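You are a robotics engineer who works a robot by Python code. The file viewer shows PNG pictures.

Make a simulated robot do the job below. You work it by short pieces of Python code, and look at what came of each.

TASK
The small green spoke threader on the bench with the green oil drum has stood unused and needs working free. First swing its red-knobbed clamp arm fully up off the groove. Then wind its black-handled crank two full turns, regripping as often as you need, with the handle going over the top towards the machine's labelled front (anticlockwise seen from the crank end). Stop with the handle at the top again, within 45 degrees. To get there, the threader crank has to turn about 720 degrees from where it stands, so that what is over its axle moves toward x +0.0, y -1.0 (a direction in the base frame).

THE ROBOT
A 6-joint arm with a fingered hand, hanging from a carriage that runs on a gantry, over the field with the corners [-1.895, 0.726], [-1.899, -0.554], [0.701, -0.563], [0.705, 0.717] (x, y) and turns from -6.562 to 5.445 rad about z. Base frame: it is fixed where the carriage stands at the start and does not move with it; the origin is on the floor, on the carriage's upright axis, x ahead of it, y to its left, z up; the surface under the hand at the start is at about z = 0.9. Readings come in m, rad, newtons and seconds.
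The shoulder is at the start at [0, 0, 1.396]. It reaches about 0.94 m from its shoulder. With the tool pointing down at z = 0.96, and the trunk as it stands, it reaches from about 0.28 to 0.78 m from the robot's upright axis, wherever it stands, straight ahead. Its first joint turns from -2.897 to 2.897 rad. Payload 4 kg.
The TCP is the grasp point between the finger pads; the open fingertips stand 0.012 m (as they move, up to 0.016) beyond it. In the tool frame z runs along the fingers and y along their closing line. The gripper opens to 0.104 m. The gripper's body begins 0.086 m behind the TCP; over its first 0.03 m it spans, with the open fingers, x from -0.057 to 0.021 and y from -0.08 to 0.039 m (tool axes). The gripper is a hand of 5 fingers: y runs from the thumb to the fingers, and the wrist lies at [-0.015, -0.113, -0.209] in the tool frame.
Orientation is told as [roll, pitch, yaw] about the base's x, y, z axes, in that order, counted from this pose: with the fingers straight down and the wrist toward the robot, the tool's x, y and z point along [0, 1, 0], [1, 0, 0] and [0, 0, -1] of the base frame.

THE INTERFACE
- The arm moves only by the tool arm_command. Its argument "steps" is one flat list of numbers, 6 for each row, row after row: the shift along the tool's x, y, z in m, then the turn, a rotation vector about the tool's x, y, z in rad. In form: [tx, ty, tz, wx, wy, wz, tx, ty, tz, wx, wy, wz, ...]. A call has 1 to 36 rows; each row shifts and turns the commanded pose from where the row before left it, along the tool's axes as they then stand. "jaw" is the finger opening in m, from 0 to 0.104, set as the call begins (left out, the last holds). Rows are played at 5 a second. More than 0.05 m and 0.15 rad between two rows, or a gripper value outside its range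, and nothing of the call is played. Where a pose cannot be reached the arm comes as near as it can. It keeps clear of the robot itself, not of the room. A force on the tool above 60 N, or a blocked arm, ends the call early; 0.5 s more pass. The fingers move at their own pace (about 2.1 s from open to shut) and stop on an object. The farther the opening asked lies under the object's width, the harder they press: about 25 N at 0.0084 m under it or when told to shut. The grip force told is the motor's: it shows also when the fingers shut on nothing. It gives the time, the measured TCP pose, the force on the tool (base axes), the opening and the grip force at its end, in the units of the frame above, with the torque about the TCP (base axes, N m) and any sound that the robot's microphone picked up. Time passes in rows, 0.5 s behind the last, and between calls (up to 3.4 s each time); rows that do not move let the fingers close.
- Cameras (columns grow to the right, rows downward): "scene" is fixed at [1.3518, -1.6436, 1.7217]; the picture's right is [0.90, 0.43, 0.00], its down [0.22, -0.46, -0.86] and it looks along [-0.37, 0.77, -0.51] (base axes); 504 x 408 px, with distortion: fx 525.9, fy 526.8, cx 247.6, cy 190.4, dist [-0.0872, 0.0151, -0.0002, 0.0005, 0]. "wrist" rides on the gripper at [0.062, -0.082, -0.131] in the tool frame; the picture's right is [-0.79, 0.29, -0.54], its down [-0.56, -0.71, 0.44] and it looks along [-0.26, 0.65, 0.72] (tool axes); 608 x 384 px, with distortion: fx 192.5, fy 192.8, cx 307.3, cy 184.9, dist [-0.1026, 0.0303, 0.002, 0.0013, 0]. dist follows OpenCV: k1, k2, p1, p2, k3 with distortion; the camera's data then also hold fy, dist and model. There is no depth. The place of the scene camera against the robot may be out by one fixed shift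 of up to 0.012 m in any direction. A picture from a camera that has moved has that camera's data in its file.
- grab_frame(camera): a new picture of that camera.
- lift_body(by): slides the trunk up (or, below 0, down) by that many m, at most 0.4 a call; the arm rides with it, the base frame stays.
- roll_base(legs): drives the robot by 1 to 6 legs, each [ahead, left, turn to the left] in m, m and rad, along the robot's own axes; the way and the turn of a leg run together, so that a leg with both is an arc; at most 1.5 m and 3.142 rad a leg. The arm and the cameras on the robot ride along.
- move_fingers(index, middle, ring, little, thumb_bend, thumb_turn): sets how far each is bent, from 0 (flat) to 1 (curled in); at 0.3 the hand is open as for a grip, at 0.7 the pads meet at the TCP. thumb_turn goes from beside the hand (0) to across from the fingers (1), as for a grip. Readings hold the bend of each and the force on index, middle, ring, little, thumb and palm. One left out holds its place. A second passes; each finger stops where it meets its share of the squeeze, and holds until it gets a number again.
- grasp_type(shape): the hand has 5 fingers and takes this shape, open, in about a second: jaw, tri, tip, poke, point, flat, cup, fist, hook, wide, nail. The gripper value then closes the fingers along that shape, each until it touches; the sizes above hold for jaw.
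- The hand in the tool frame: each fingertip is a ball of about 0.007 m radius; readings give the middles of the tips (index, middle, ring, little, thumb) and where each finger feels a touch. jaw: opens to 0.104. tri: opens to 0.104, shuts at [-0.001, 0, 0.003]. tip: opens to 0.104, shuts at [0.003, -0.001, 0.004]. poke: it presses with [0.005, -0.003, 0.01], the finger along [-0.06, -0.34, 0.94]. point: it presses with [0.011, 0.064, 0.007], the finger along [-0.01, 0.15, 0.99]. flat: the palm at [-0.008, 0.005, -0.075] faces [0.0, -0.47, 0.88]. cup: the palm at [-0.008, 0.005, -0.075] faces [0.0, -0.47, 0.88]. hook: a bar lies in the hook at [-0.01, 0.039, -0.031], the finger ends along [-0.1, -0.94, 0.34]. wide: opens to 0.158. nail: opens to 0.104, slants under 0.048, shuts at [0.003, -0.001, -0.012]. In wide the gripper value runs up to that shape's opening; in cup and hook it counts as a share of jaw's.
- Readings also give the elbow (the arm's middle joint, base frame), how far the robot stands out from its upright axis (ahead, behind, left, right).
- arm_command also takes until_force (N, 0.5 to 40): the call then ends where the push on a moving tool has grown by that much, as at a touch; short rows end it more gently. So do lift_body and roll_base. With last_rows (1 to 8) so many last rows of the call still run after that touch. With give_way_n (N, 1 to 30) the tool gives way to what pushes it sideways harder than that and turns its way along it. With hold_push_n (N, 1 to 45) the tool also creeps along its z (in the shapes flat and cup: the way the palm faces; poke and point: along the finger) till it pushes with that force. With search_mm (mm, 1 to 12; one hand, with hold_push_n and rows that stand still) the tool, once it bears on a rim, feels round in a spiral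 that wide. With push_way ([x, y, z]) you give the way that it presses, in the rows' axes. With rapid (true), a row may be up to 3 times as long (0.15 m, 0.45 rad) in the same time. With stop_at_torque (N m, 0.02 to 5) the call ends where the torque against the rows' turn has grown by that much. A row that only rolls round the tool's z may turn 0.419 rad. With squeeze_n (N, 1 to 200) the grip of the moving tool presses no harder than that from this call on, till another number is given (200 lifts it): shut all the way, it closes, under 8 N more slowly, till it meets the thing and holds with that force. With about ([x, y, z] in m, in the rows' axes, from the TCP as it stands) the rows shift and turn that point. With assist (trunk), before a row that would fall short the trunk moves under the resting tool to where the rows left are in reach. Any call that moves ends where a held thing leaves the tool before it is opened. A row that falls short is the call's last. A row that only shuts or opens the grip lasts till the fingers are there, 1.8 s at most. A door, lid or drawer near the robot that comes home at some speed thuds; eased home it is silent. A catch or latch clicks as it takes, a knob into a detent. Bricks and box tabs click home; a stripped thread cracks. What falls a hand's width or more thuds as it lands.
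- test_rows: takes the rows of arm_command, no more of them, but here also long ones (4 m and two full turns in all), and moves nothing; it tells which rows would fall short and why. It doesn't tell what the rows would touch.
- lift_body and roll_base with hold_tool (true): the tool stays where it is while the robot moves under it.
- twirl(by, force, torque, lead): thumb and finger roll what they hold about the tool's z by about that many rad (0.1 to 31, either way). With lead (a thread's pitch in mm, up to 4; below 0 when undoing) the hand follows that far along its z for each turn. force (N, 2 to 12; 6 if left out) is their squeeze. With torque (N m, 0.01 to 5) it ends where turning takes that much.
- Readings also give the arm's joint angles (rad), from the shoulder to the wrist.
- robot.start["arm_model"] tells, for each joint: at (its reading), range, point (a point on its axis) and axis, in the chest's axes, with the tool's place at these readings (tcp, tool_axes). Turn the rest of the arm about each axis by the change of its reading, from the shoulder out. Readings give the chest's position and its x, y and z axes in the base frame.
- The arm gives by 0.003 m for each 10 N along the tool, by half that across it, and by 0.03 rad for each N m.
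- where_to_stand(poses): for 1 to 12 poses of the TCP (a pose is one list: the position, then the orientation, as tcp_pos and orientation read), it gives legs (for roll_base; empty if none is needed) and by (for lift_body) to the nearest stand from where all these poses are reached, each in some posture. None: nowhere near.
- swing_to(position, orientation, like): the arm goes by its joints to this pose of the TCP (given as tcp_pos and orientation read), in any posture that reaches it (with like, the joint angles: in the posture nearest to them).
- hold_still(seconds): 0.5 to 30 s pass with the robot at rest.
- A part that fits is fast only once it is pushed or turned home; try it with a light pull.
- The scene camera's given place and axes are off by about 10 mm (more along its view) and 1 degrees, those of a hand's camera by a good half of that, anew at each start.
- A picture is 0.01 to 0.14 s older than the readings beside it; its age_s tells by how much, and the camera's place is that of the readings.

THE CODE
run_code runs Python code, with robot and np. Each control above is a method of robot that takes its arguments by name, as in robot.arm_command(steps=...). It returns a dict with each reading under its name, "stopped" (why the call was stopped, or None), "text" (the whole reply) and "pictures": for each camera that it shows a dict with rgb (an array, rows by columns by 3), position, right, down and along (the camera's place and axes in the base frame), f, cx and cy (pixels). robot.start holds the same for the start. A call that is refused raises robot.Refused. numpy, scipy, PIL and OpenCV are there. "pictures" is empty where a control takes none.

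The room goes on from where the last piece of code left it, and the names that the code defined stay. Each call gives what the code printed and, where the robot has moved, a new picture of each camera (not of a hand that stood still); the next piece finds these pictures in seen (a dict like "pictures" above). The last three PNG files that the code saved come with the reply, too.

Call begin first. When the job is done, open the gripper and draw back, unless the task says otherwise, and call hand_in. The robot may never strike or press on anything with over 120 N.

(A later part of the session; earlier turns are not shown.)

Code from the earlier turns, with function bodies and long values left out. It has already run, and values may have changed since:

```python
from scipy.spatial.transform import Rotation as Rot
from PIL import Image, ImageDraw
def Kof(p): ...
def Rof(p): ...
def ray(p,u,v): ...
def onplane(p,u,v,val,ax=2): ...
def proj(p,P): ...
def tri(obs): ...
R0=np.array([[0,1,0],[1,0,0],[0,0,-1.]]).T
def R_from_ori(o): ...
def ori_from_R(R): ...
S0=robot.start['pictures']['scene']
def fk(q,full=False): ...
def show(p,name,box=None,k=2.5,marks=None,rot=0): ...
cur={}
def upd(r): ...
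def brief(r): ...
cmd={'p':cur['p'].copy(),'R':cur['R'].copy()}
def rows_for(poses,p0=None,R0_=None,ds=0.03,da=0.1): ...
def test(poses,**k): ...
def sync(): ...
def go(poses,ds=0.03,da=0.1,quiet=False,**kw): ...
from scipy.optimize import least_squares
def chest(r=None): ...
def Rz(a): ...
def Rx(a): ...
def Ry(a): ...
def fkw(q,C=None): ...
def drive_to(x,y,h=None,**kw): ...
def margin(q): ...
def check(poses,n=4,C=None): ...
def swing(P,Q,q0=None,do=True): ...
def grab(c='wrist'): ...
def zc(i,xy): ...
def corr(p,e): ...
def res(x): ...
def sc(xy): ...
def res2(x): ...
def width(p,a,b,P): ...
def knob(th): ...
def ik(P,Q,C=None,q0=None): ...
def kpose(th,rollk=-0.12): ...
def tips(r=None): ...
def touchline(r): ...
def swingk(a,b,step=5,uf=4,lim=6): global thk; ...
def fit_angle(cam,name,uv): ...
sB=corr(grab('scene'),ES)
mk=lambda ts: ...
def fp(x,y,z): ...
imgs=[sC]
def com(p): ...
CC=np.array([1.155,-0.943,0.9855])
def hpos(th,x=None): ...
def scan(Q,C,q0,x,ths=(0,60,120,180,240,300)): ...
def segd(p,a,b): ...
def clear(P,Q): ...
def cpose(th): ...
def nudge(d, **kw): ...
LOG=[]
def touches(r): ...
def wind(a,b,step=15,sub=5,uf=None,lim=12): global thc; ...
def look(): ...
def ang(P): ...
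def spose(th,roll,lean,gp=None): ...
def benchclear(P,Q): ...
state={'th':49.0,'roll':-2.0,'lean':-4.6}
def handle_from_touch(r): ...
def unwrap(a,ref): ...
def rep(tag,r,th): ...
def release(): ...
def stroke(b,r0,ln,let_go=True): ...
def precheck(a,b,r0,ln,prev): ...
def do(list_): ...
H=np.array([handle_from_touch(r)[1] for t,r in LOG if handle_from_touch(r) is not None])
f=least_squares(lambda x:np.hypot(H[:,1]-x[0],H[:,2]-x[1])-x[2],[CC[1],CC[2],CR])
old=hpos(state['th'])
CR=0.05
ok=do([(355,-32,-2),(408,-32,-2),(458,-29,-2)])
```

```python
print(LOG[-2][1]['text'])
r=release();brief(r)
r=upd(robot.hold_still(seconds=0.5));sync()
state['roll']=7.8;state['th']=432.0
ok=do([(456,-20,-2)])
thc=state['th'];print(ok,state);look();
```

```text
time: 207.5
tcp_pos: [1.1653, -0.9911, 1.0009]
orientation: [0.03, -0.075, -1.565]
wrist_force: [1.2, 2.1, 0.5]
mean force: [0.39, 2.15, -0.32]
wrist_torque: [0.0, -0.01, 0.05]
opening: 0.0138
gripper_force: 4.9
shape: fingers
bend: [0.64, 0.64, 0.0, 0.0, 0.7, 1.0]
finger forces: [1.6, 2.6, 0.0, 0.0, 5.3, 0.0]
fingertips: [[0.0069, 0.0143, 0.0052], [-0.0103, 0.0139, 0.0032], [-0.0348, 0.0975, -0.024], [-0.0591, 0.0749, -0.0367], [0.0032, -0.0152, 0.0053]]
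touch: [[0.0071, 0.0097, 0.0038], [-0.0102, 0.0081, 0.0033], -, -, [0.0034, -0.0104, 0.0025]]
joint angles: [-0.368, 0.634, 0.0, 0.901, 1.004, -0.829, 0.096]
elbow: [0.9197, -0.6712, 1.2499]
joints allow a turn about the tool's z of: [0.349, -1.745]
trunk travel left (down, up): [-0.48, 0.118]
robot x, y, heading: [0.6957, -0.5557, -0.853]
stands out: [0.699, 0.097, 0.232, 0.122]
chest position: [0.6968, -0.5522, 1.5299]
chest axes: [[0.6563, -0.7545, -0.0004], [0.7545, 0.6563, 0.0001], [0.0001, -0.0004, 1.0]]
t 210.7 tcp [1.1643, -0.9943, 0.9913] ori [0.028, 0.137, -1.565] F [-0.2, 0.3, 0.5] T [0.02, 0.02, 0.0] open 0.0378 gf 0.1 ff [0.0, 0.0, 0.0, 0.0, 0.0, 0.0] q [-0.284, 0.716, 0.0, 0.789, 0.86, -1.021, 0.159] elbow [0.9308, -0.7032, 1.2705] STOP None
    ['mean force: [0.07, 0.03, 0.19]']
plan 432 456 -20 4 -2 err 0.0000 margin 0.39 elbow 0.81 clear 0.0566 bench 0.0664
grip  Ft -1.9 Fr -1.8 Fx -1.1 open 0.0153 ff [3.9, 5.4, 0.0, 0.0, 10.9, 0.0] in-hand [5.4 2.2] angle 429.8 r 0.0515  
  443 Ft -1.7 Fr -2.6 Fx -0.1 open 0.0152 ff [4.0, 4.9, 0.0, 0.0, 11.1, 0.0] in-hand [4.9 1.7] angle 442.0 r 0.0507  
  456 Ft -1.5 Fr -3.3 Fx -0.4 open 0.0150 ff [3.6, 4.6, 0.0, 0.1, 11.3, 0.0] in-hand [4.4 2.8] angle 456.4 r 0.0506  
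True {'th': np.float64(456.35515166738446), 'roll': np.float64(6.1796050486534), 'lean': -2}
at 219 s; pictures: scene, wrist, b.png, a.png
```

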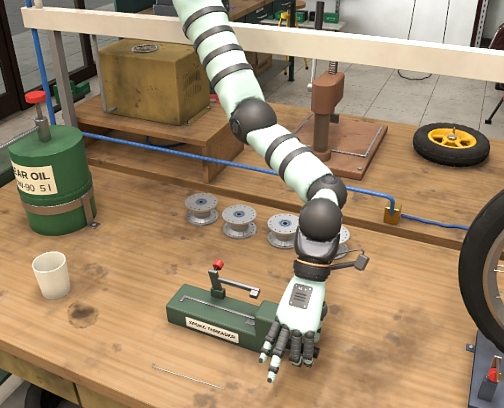

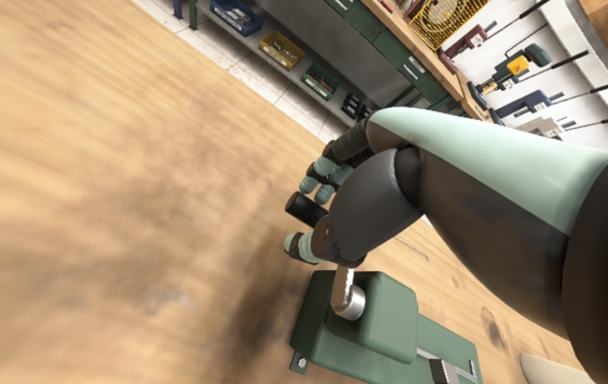

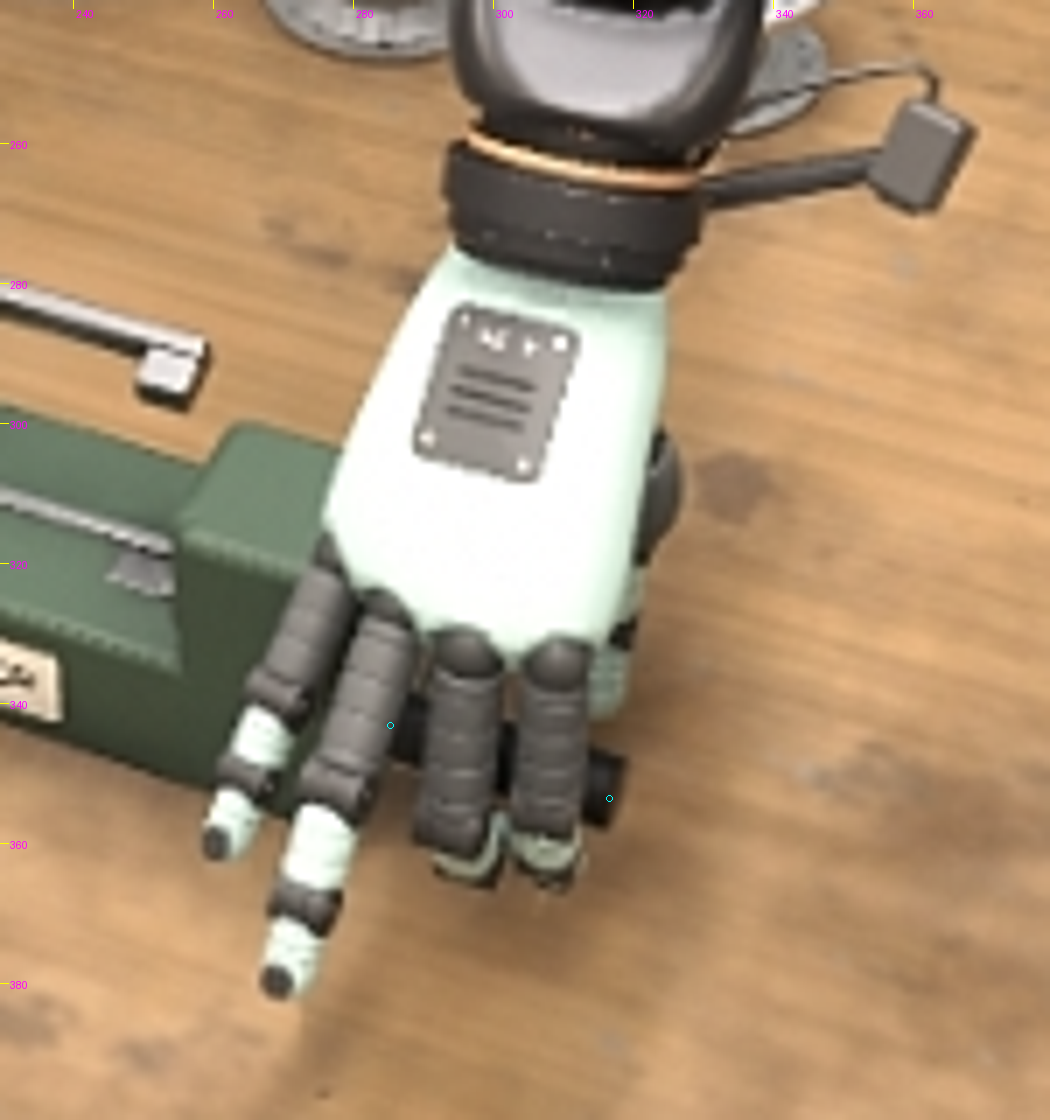

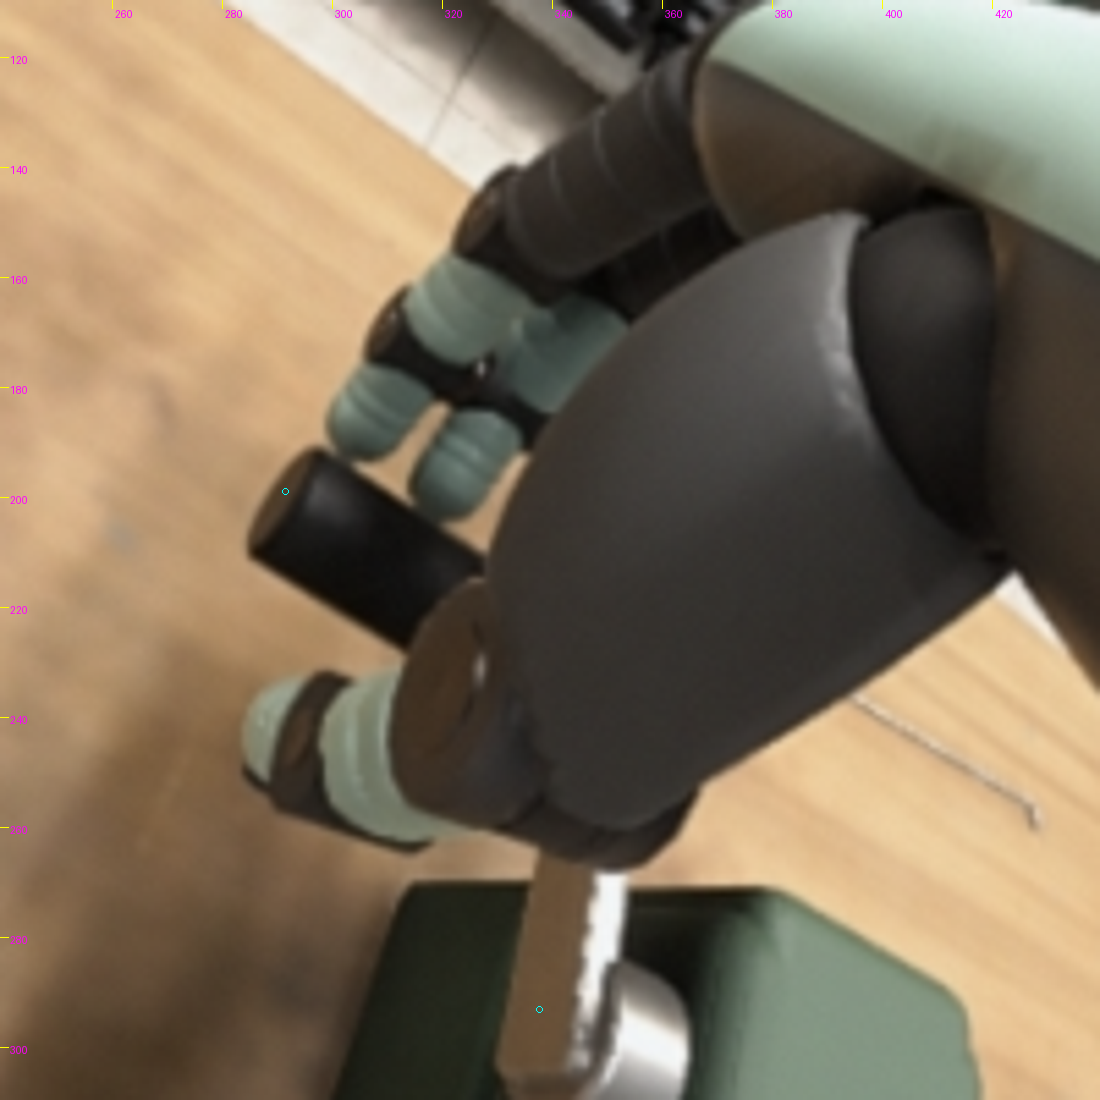

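```python
ps=[];os_=[]
r=upd(robot.hold_still(seconds=0.5))
print('offset',cur['p']-cmd['p'],Rot.from_matrix(cur['R']@cmd['R'].T).as_rotvec())
ok=do([(501,-24,-2),(541,-21,0.5),(574,-13,6)])
thc=state['th'];print(ok,state);look();
```

```text
offset [0.0002 0.0005 0.0016] [ 0.0001 -0.0001  0.0018]
plan 456 501 -24 21 -2 err 0.0000 margin 0.42 elbow 0.59 clear 0.0322 bench 0.0258
grip  Ft -0.1 Fr -1.7 Fx -0.9 open 0.0149 ff [5.3, 4.8, 0.0, 0.0, 11.5, 0.0] in-hand [3.3 4.4] angle 456.7 r 0.0487  
  479 Ft -2.4 Fr -3.0 Fx -1.8 open 0.0148 ff [5.7, 4.6, 0.0, 0.0, 11.8, 0.0] in-hand [3.1 5. ] angle 478.8 r 0.0504  
  501 Ft -2.0 Fr -1.3 Fx 0.2 open 0.0148 ff [6.1, 5.2, 0.0, 0.0, 10.9, 0.1] in-hand [3.6 3.9] angle 499.8 r 0.0504  
plan 500 541 -21 20 0.5 err 0.0000 margin 0.41 elbow 0.44 clear 0.0085 bench 0.0151
grip  Ft 1.4 Fr -4.1 Fx -1.7 open 0.0158 ff [4.4, 4.9, 0.0, 0.1, 11.7, 0.1] in-hand [2.8 4. ] angle 499.8 r 0.0494  
  520 Ft -1.3 Fr -2.3 Fx -0.5 open 0.0157 ff [5.4, 5.9, 0.1, 0.0, 10.8, 0.0] in-hand [4.1 4. ] angle 518.3 r 0.0482  
  541 Ft -2.3 Fr -1.0 Fx -0.4 open 0.0149 ff [5.8, 6.0, 0.0, 0.0, 9.7, 0.0] in-hand [4.2 3.9] angle 538.4 r 0.0506  
plan 538 574 -13 23 6 err 0.0000 margin 0.24 elbow 0.27 clear 0.0100 bench 0.0151
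grip  Ft 2.0 Fr -1.2 Fx -1.2 open 0.0151 ff [3.7, 4.4, 0.1, 0.1, 10.6, 0.1] in-hand [3.1 3.9] angle 538.1 r 0.0513  
  556 Ft -1.5 Fr 0.2 Fx -1.1 open 0.0152 ff [4.6, 6.0, 0.0, 0.0, 8.9, 0.1] in-hand [4.  3.4] angle 554.2 r 0.0492  
  574 Ft -2.4 Fr -0.8 Fx -1.5 open 0.0151 ff [5.0, 6.2, 0.0, 0.0, 8.8, 0.0] in-hand [4.7 3.9] angle 573.1 r 0.0493  
True {'th': np.float64(573.0717190169389), 'roll': np.float64(22.884021925305206), 'lean': 6}
at 242 s; pictures: scene, wrist, b.png, a.png
```

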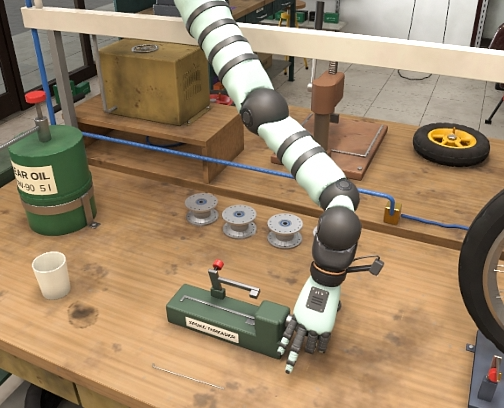

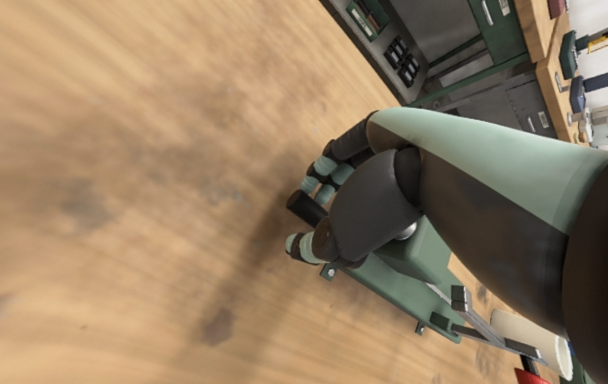

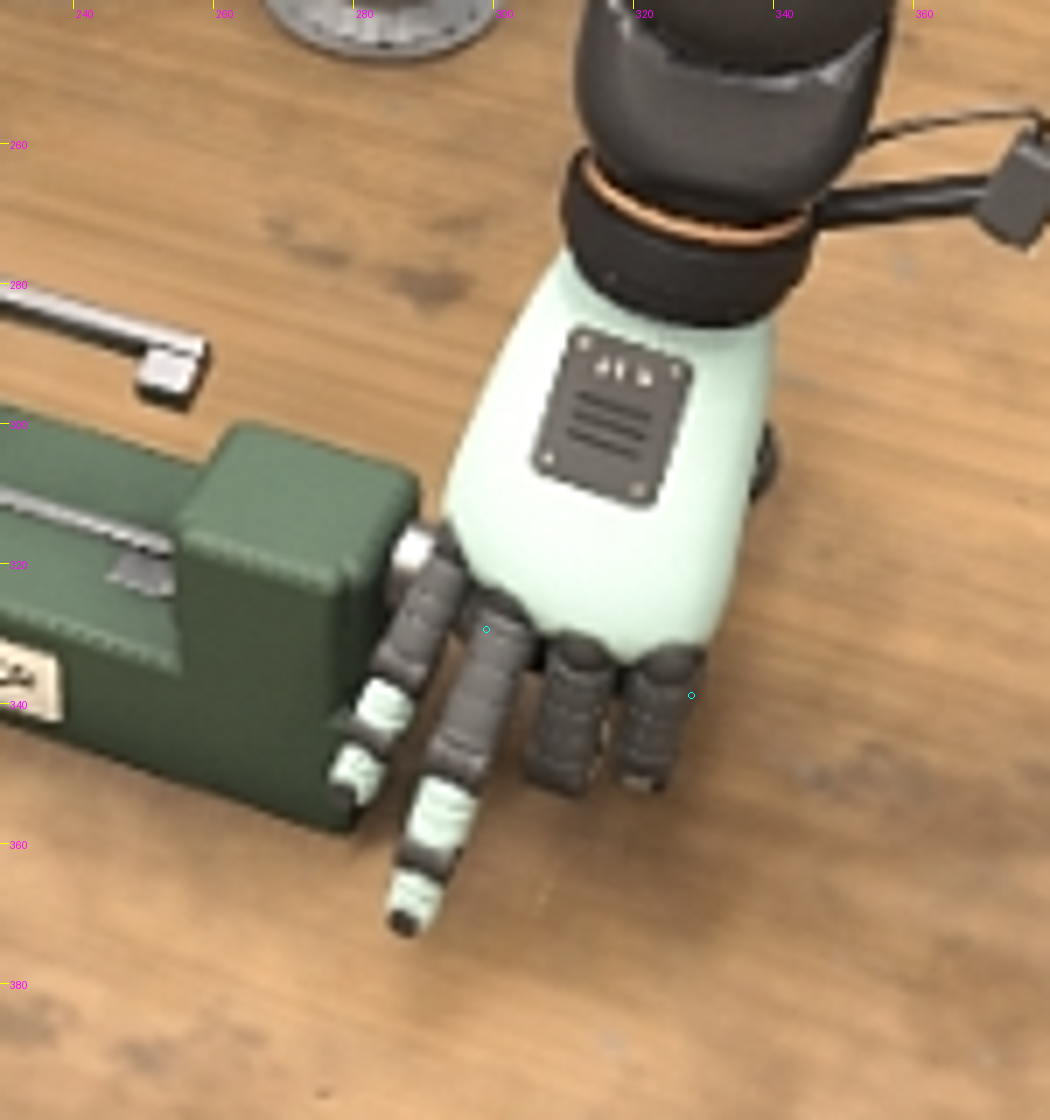

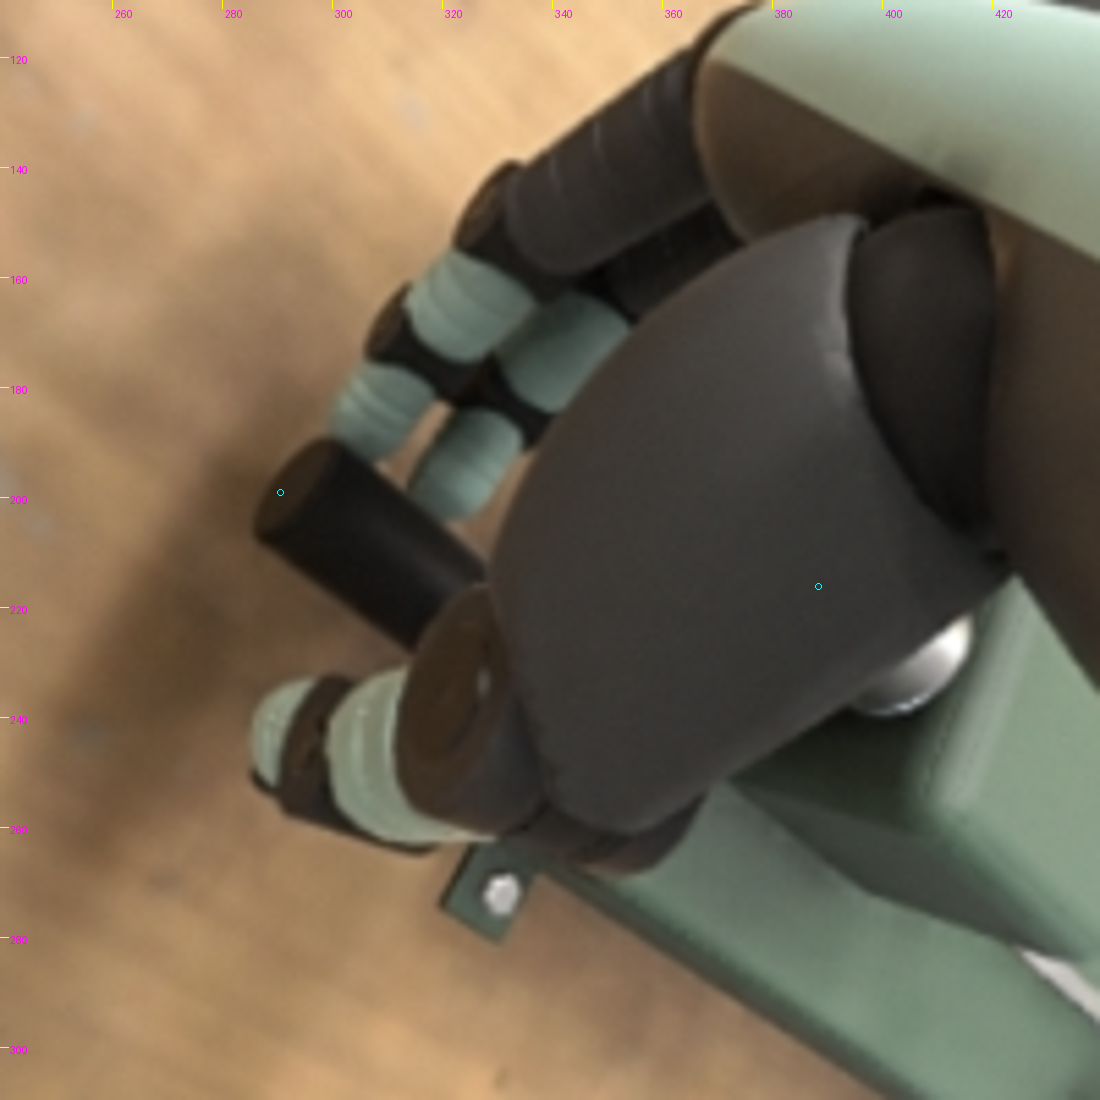

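```python
state['th']-=1
ok=do([(611,-17,6),(661,-28,3),(695,-24,-2),(725,-22,-2)])
thc=state['th'];print(ok,state);look();
```

```text
plan 572 611 -17 22 6 err 0.0000 margin 0.31 elbow 0.40 clear 0.0037 bench 0.0204
grip  Ft 2.2 Fr 0.7 Fx -0.6 open 0.0153 ff [4.5, 4.7, 0.0, 0.1, 11.5, 0.1] in-hand [3.1 4.4] angle 571.9 r 0.0491  
  591 Ft -2.9 Fr -0.4 Fx -0.2 open 0.0153 ff [5.6, 5.7, 0.0, 0.0, 9.2, 0.0] in-hand [3.6 5.6] angle 588.5 r 0.0509  
  611 Ft -3.2 Fr -1.1 Fx -1.7 open 0.0153 ff [6.0, 6.3, 0.1, 0.0, 8.9, 0.1] in-hand [4.  5.1] angle 607.7 r 0.0506  
plan 608 661 -28 25 3 err 0.0000 margin 0.14 elbow 0.49 clear 0.0032 bench 0.0378
grip  Ft 0.8 Fr 1.7 Fx -0.4 open 0.0153 ff [3.9, 4.9, 0.0, 0.0, 11.1, 0.0] in-hand [2.8 3.1] angle 607.7 r 0.0479  
  634 Ft -3.1 Fr 0.7 Fx -1.9 open 0.0154 ff [4.2, 4.8, 0.0, 0.0, 10.5, 0.1] in-hand [2.4 2.9] angle 635.8 r 0.0494  
  661 Ft -2.9 Fr -3.3 Fx -0.7 open 0.0153 ff [5.6, 6.1, 0.0, 0.0, 8.7, 0.0] in-hand [4.  3.3] angle 662.2 r 0.0485  
plan 662 695 -24 9 -2 err 0.0000 margin 0.09 elbow 0.91 clear 0.0253 bench 0.0856
grip  Ft -0.1 Fr 2.5 Fx -1.0 open 0.0151 ff [4.7, 4.1, 0.1, 0.0, 10.7, 0.1] in-hand [2.1 4.8] angle 662.4 r 0.0502  
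  679 Ft -3.6 Fr 3.5 Fx -0.8 open 0.0150 ff [3.7, 3.3, 0.0, 0.0, 11.2, 0.0] in-hand [0.5 6.4] angle 673.0 r 0.0496  
  695 Ft -3.9 Fr 4.9 Fx 0.2 open 0.0150 ff [3.3, 2.9, 0.0, 0.0, 11.9, 0.0] in-hand [0.5 6.1] angle 691.1 r 0.0510  
plan 691 725 -22 12 -2 err 0.0000 margin 0.11 elbow 0.99 clear 0.0574 bench 0.1038
grip  Ft -1.3 Fr 1.6 Fx -0.4 open 0.0157 ff [4.4, 3.6, 0.1, 0.1, 9.9, 0.1] in-hand [0.7 3.2] angle 689.6 r 0.0519  
  707 Ft -2.7 Fr 1.1 Fx -0.4 open 0.0157 ff [4.1, 3.0, 0.1, 0.1, 10.0, 0.0] in-hand [-0.2  4.3] angle 705.3 r 0.0511  
  725 Ft -2.1 Fr 0.5 Fx -0.0 open 0.0157 ff [4.3, 3.2, 0.0, 0.0, 9.7, 0.0] in-hand [-0.2  5.1] angle 720.9 r 0.0512  
True {'th': np.float64(720.9355944781779), 'roll': np.float64(13.374996142236), 'lean': -2}
at 275 s; pictures: scene, wrist, b.png, a.png
```

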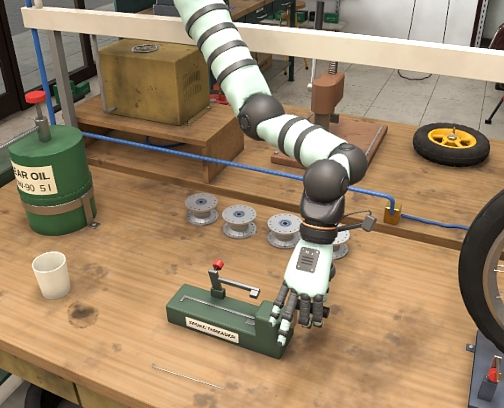

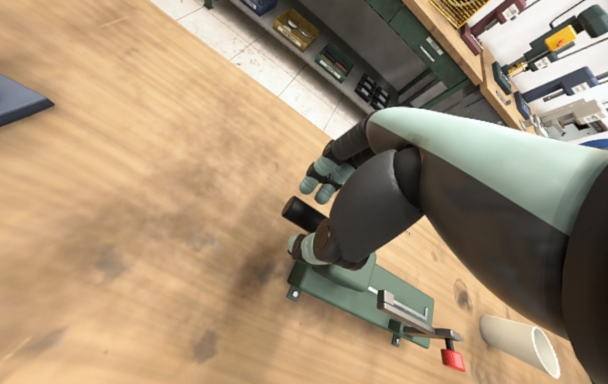

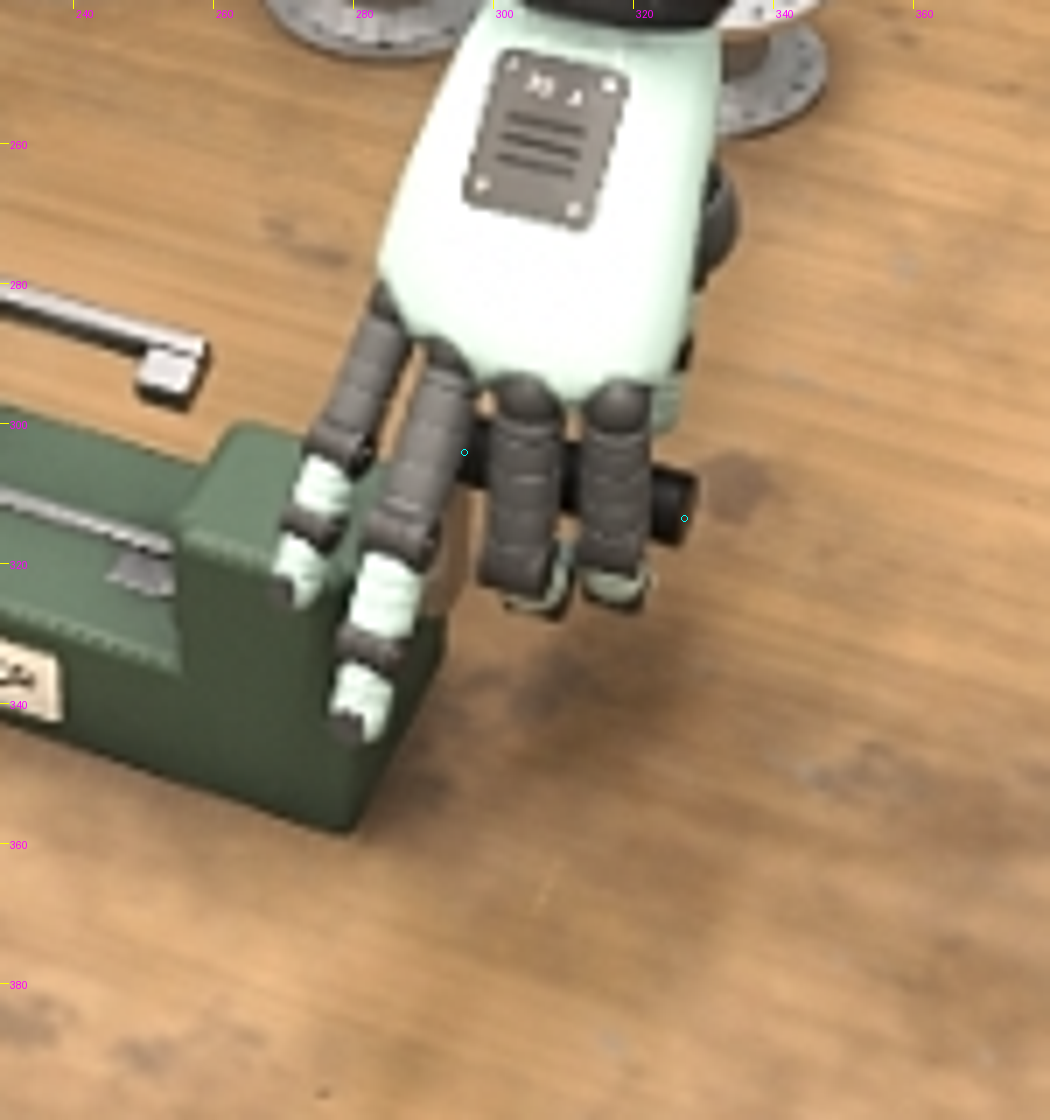

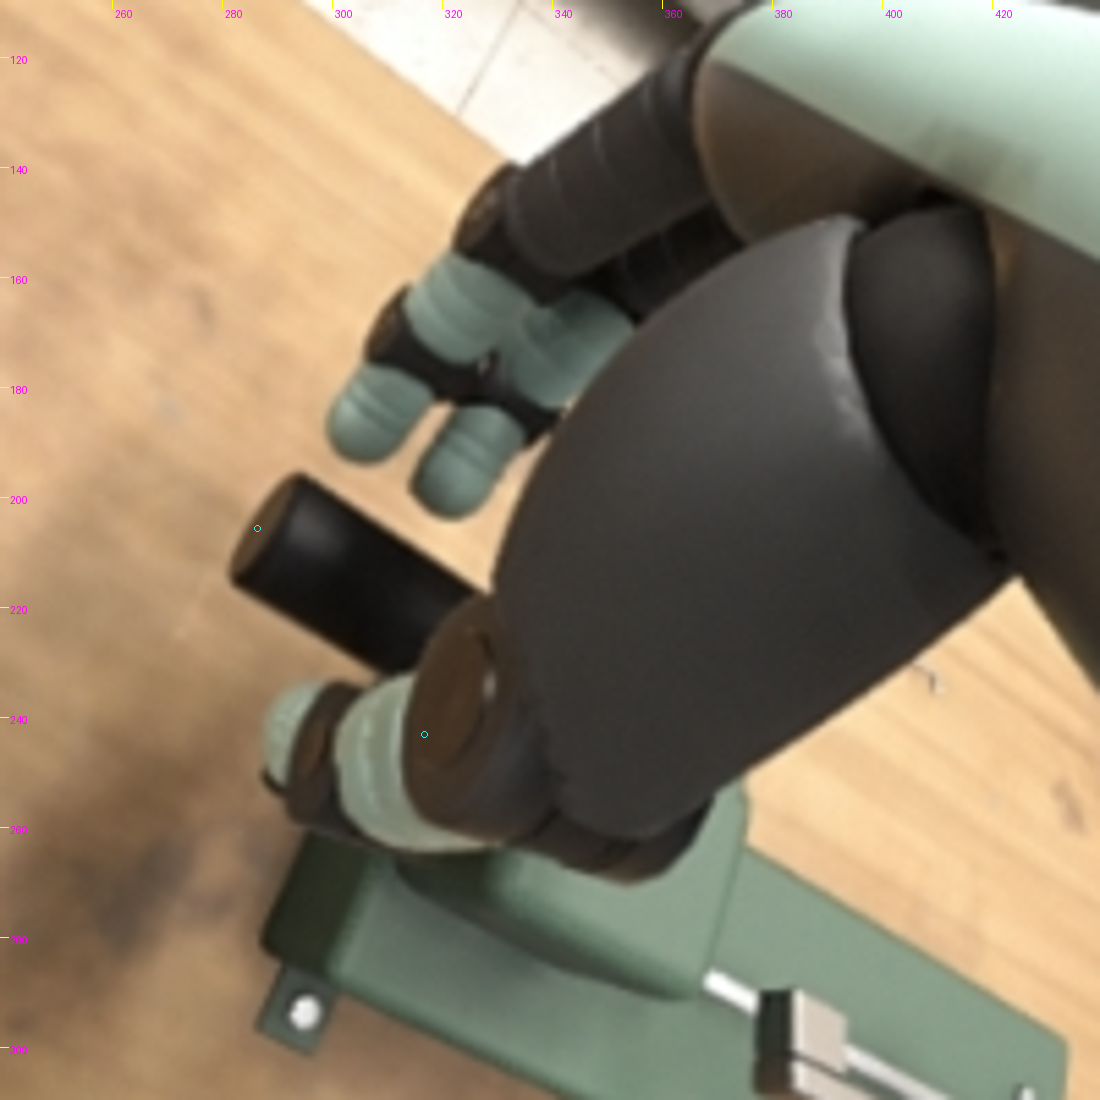

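```python
r=go([(cmd['p']-cmd['R'][:,2]*0.02,None)],ds=0.005,until_force=4)
r=upd(robot.lift_body(by=0.11,until_force=5));sync();brief(r)
r=upd(robot.grasp_type(shape='jaw'))
path=[([1.14,-0.95,1.23],Ry(-0.25)@Rx(0.1)@Rz(-1.35)@R0)]
if check(path): go(path,jaw=0.104,squeeze_n=200)
r=upd(robot.hold_still(seconds=4));brief(r);print(r['bend'])
SF=grab('scene')
a=Image.fromarray(S0['rgb']).crop((150,245,350,380)).resize((900,608),Image.BICUBIC);b=Image.fromarray(SF['rgb']).crop((150,245,350,380)).resize((900,608),Image.BICUBIC)
im=Image.new('RGB',(1800,608));im.paste(a,(0,0));im.paste(b,(900,0));im.save('a.png')
d=np.abs(S0['rgb'].astype(int)-SF['rgb'].astype(int)).max(2);Image.fromarray(np.clip(d*3,0,255).astype(np.uint8)).resize((1008,816)).save('b.png')
print('clamp marker now',np.round(com(SF),2),'at the stop',np.round(com(imgs[1]),2))
```

```text
t 275.9 tcp [1.1624, -0.9533, 1.059] ori [0.036, 0.233, -1.566] F [0.1, -0.7, 0.5] T [0.0, 0.0, -0.01] open 0.0387 gf 0.1 ff [0.0, 0.0, 0.0, 0.0, 0.0, 0.0] q [-0.34, 0.761, 0.0, 0.969, 1.351, -1.222, -0.312] elbow [0.9453, -0.6927, 1.2858] STOP None
    ["joints allow a turn about the tool's z of: [0.524, -0.349]"]
t 283.3 tcp [1.1626, -0.9536, 1.1686] ori [0.036, 0.233, -1.566] F [0.2, -0.4, 0.2] T [-0.04, -0.01, -0.02] open 0.0387 gf 0.0 ff [0.1, 0.0, 0.1, 0.0, 0.1, 0.1] q [-0.342, 0.763, 0.0, 0.967, 1.353, -1.222, -0.314] elbow [0.9481, -0.6944, 1.3947] STOP None
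  q [-0.29  0.5   1.6   1.28 -1.31 -0.49] elbow [ 0.8769 -0.6671  1.3275] wrist [ 1.0476 -0.8641  1.4323]
worst 0.0 margin 0.053
t 285.5 tcp [1.1398, -0.947, 1.2292] ori [0.263, 0.037, -1.332] F [0.7, 0.0, -0.4] T [-0.02, 0.05, -0.04] open 0.103 gf 0.2 ff [0.0, 0.0, 0.0, 0.0, 0.1, 0.0] q [-0.298, 0.501, 0.0, 1.609, 1.307, -1.306, -0.511] elbow [0.8772, -0.6642, 1.3286] STOP None
    ["joints allow a turn about the tool's z of: [0.0, 0.0]"]
t 289.5 tcp [1.139, -0.9466, 1.2291] ori [0.263, 0.038, -1.332] F [0.2, 0.0, 0.1] T [0.0, 0.01, 0.0] open 0.103 gf 0.1 ff [0.0, 0.1, 0.0, 0.0, 0.0, 0.0] q [-0.297, 0.499, 0.0, 1.611, 1.304, -1.307, -0.508] elbow [0.8785, -0.6666, 1.3265] STOP None
    ['mean force: [-0.01, 0.08, 0.12]']
[0.32, 0.3, 0.3, 0.31, 0.3, 0.98]
clamp marker now [252.51 290.23] at the stop [253.29 290.62]
at 290 s; pictures: scene, wrist, a.png, b.png
```

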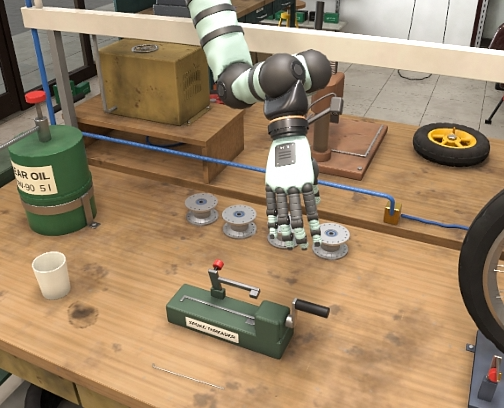

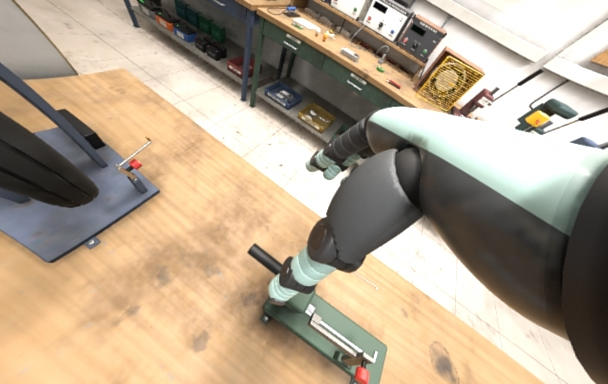

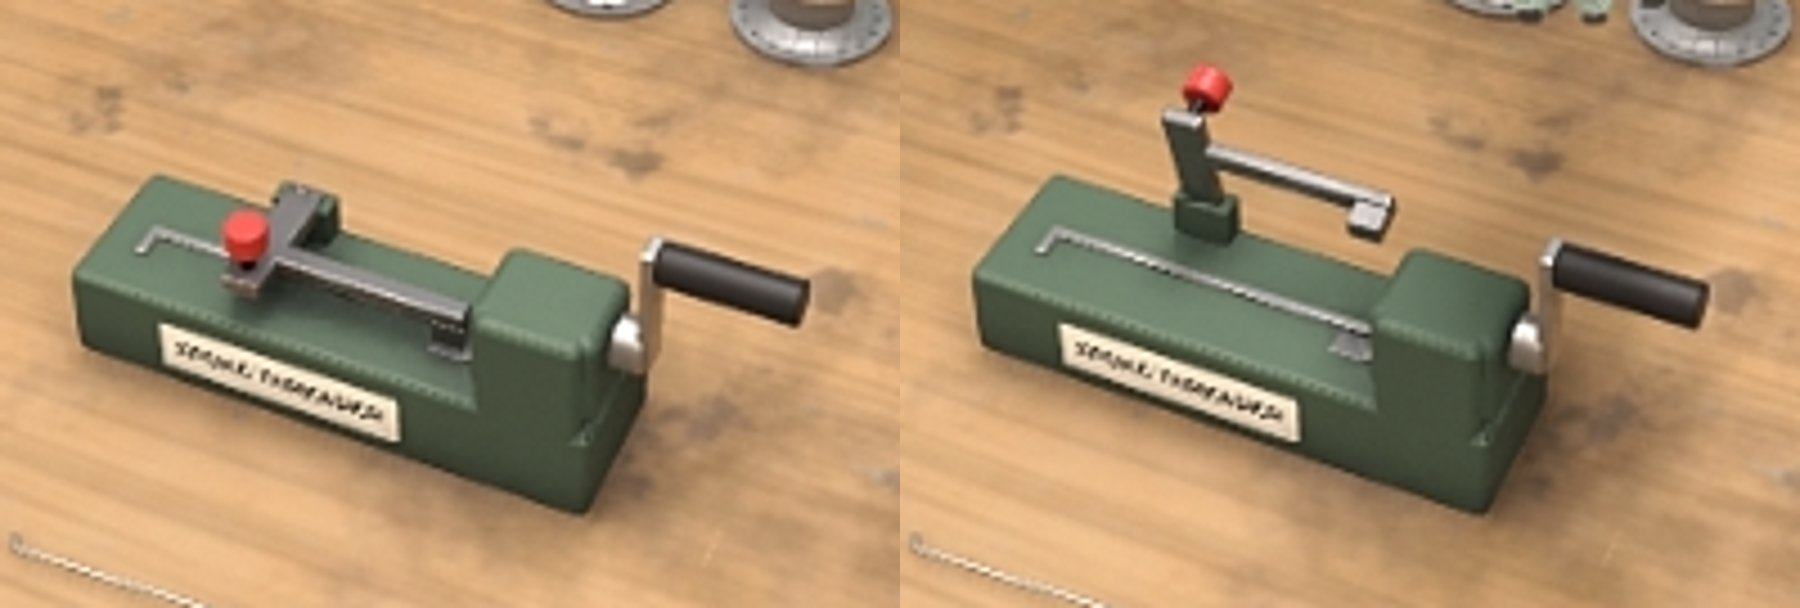

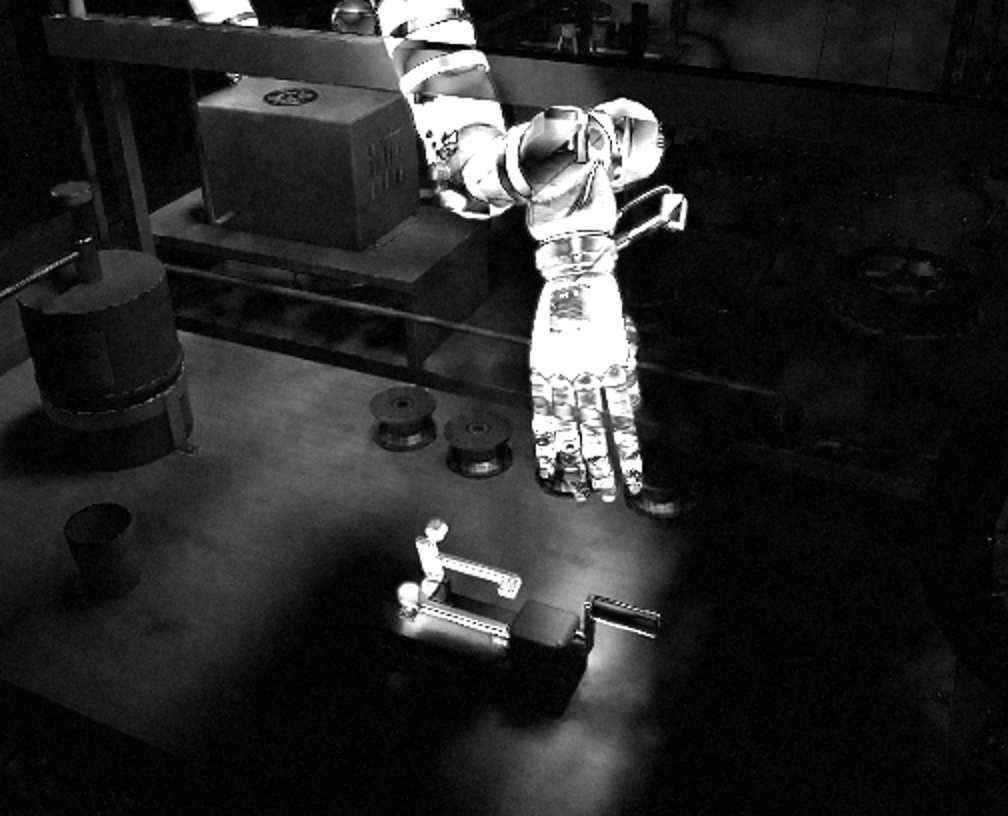

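```python
def redc(p):
    a=p['rgb'][254:276,208:228].astype(float);m=(a[...,0]/(a[...,1]+1)>2.0).astype(float);ys,xs=np.mgrid[:m.shape[0],:m.shape[1]];return np.round([(xs*m).sum()/m.sum()+208,(ys*m).sum()/m.sum()+254,m.sum()],2)
print('at stop',redc(imgs[2]),'now',redc(SF),'4 deg short',redc(sB))
im=Image.new('RGB',(1500,625))
for i,p in enumerate([imgs[2],SF]): im.paste(Image.fromarray(p['rgb']).crop((204,254,264,304)).resize((750,625),Image.BICUBIC),(750*i,0))
im.save('a.png')
```

```text
at stop [217.97 264.58  64.  ] now [217.98 264.79  62.  ] 4 deg short [217.09 265.46  67.  ]
at 290 s; pictures: a.png
```

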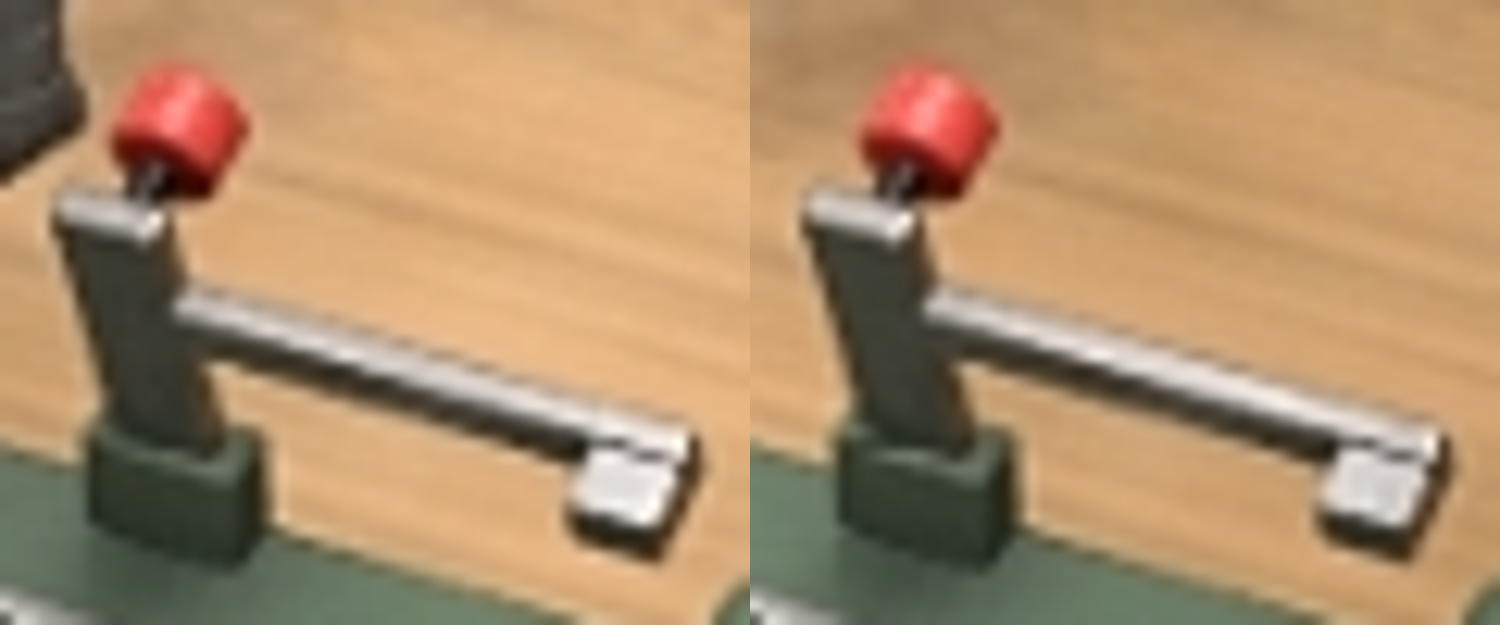

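Request:
hand_in()

```text
Handed in.
```

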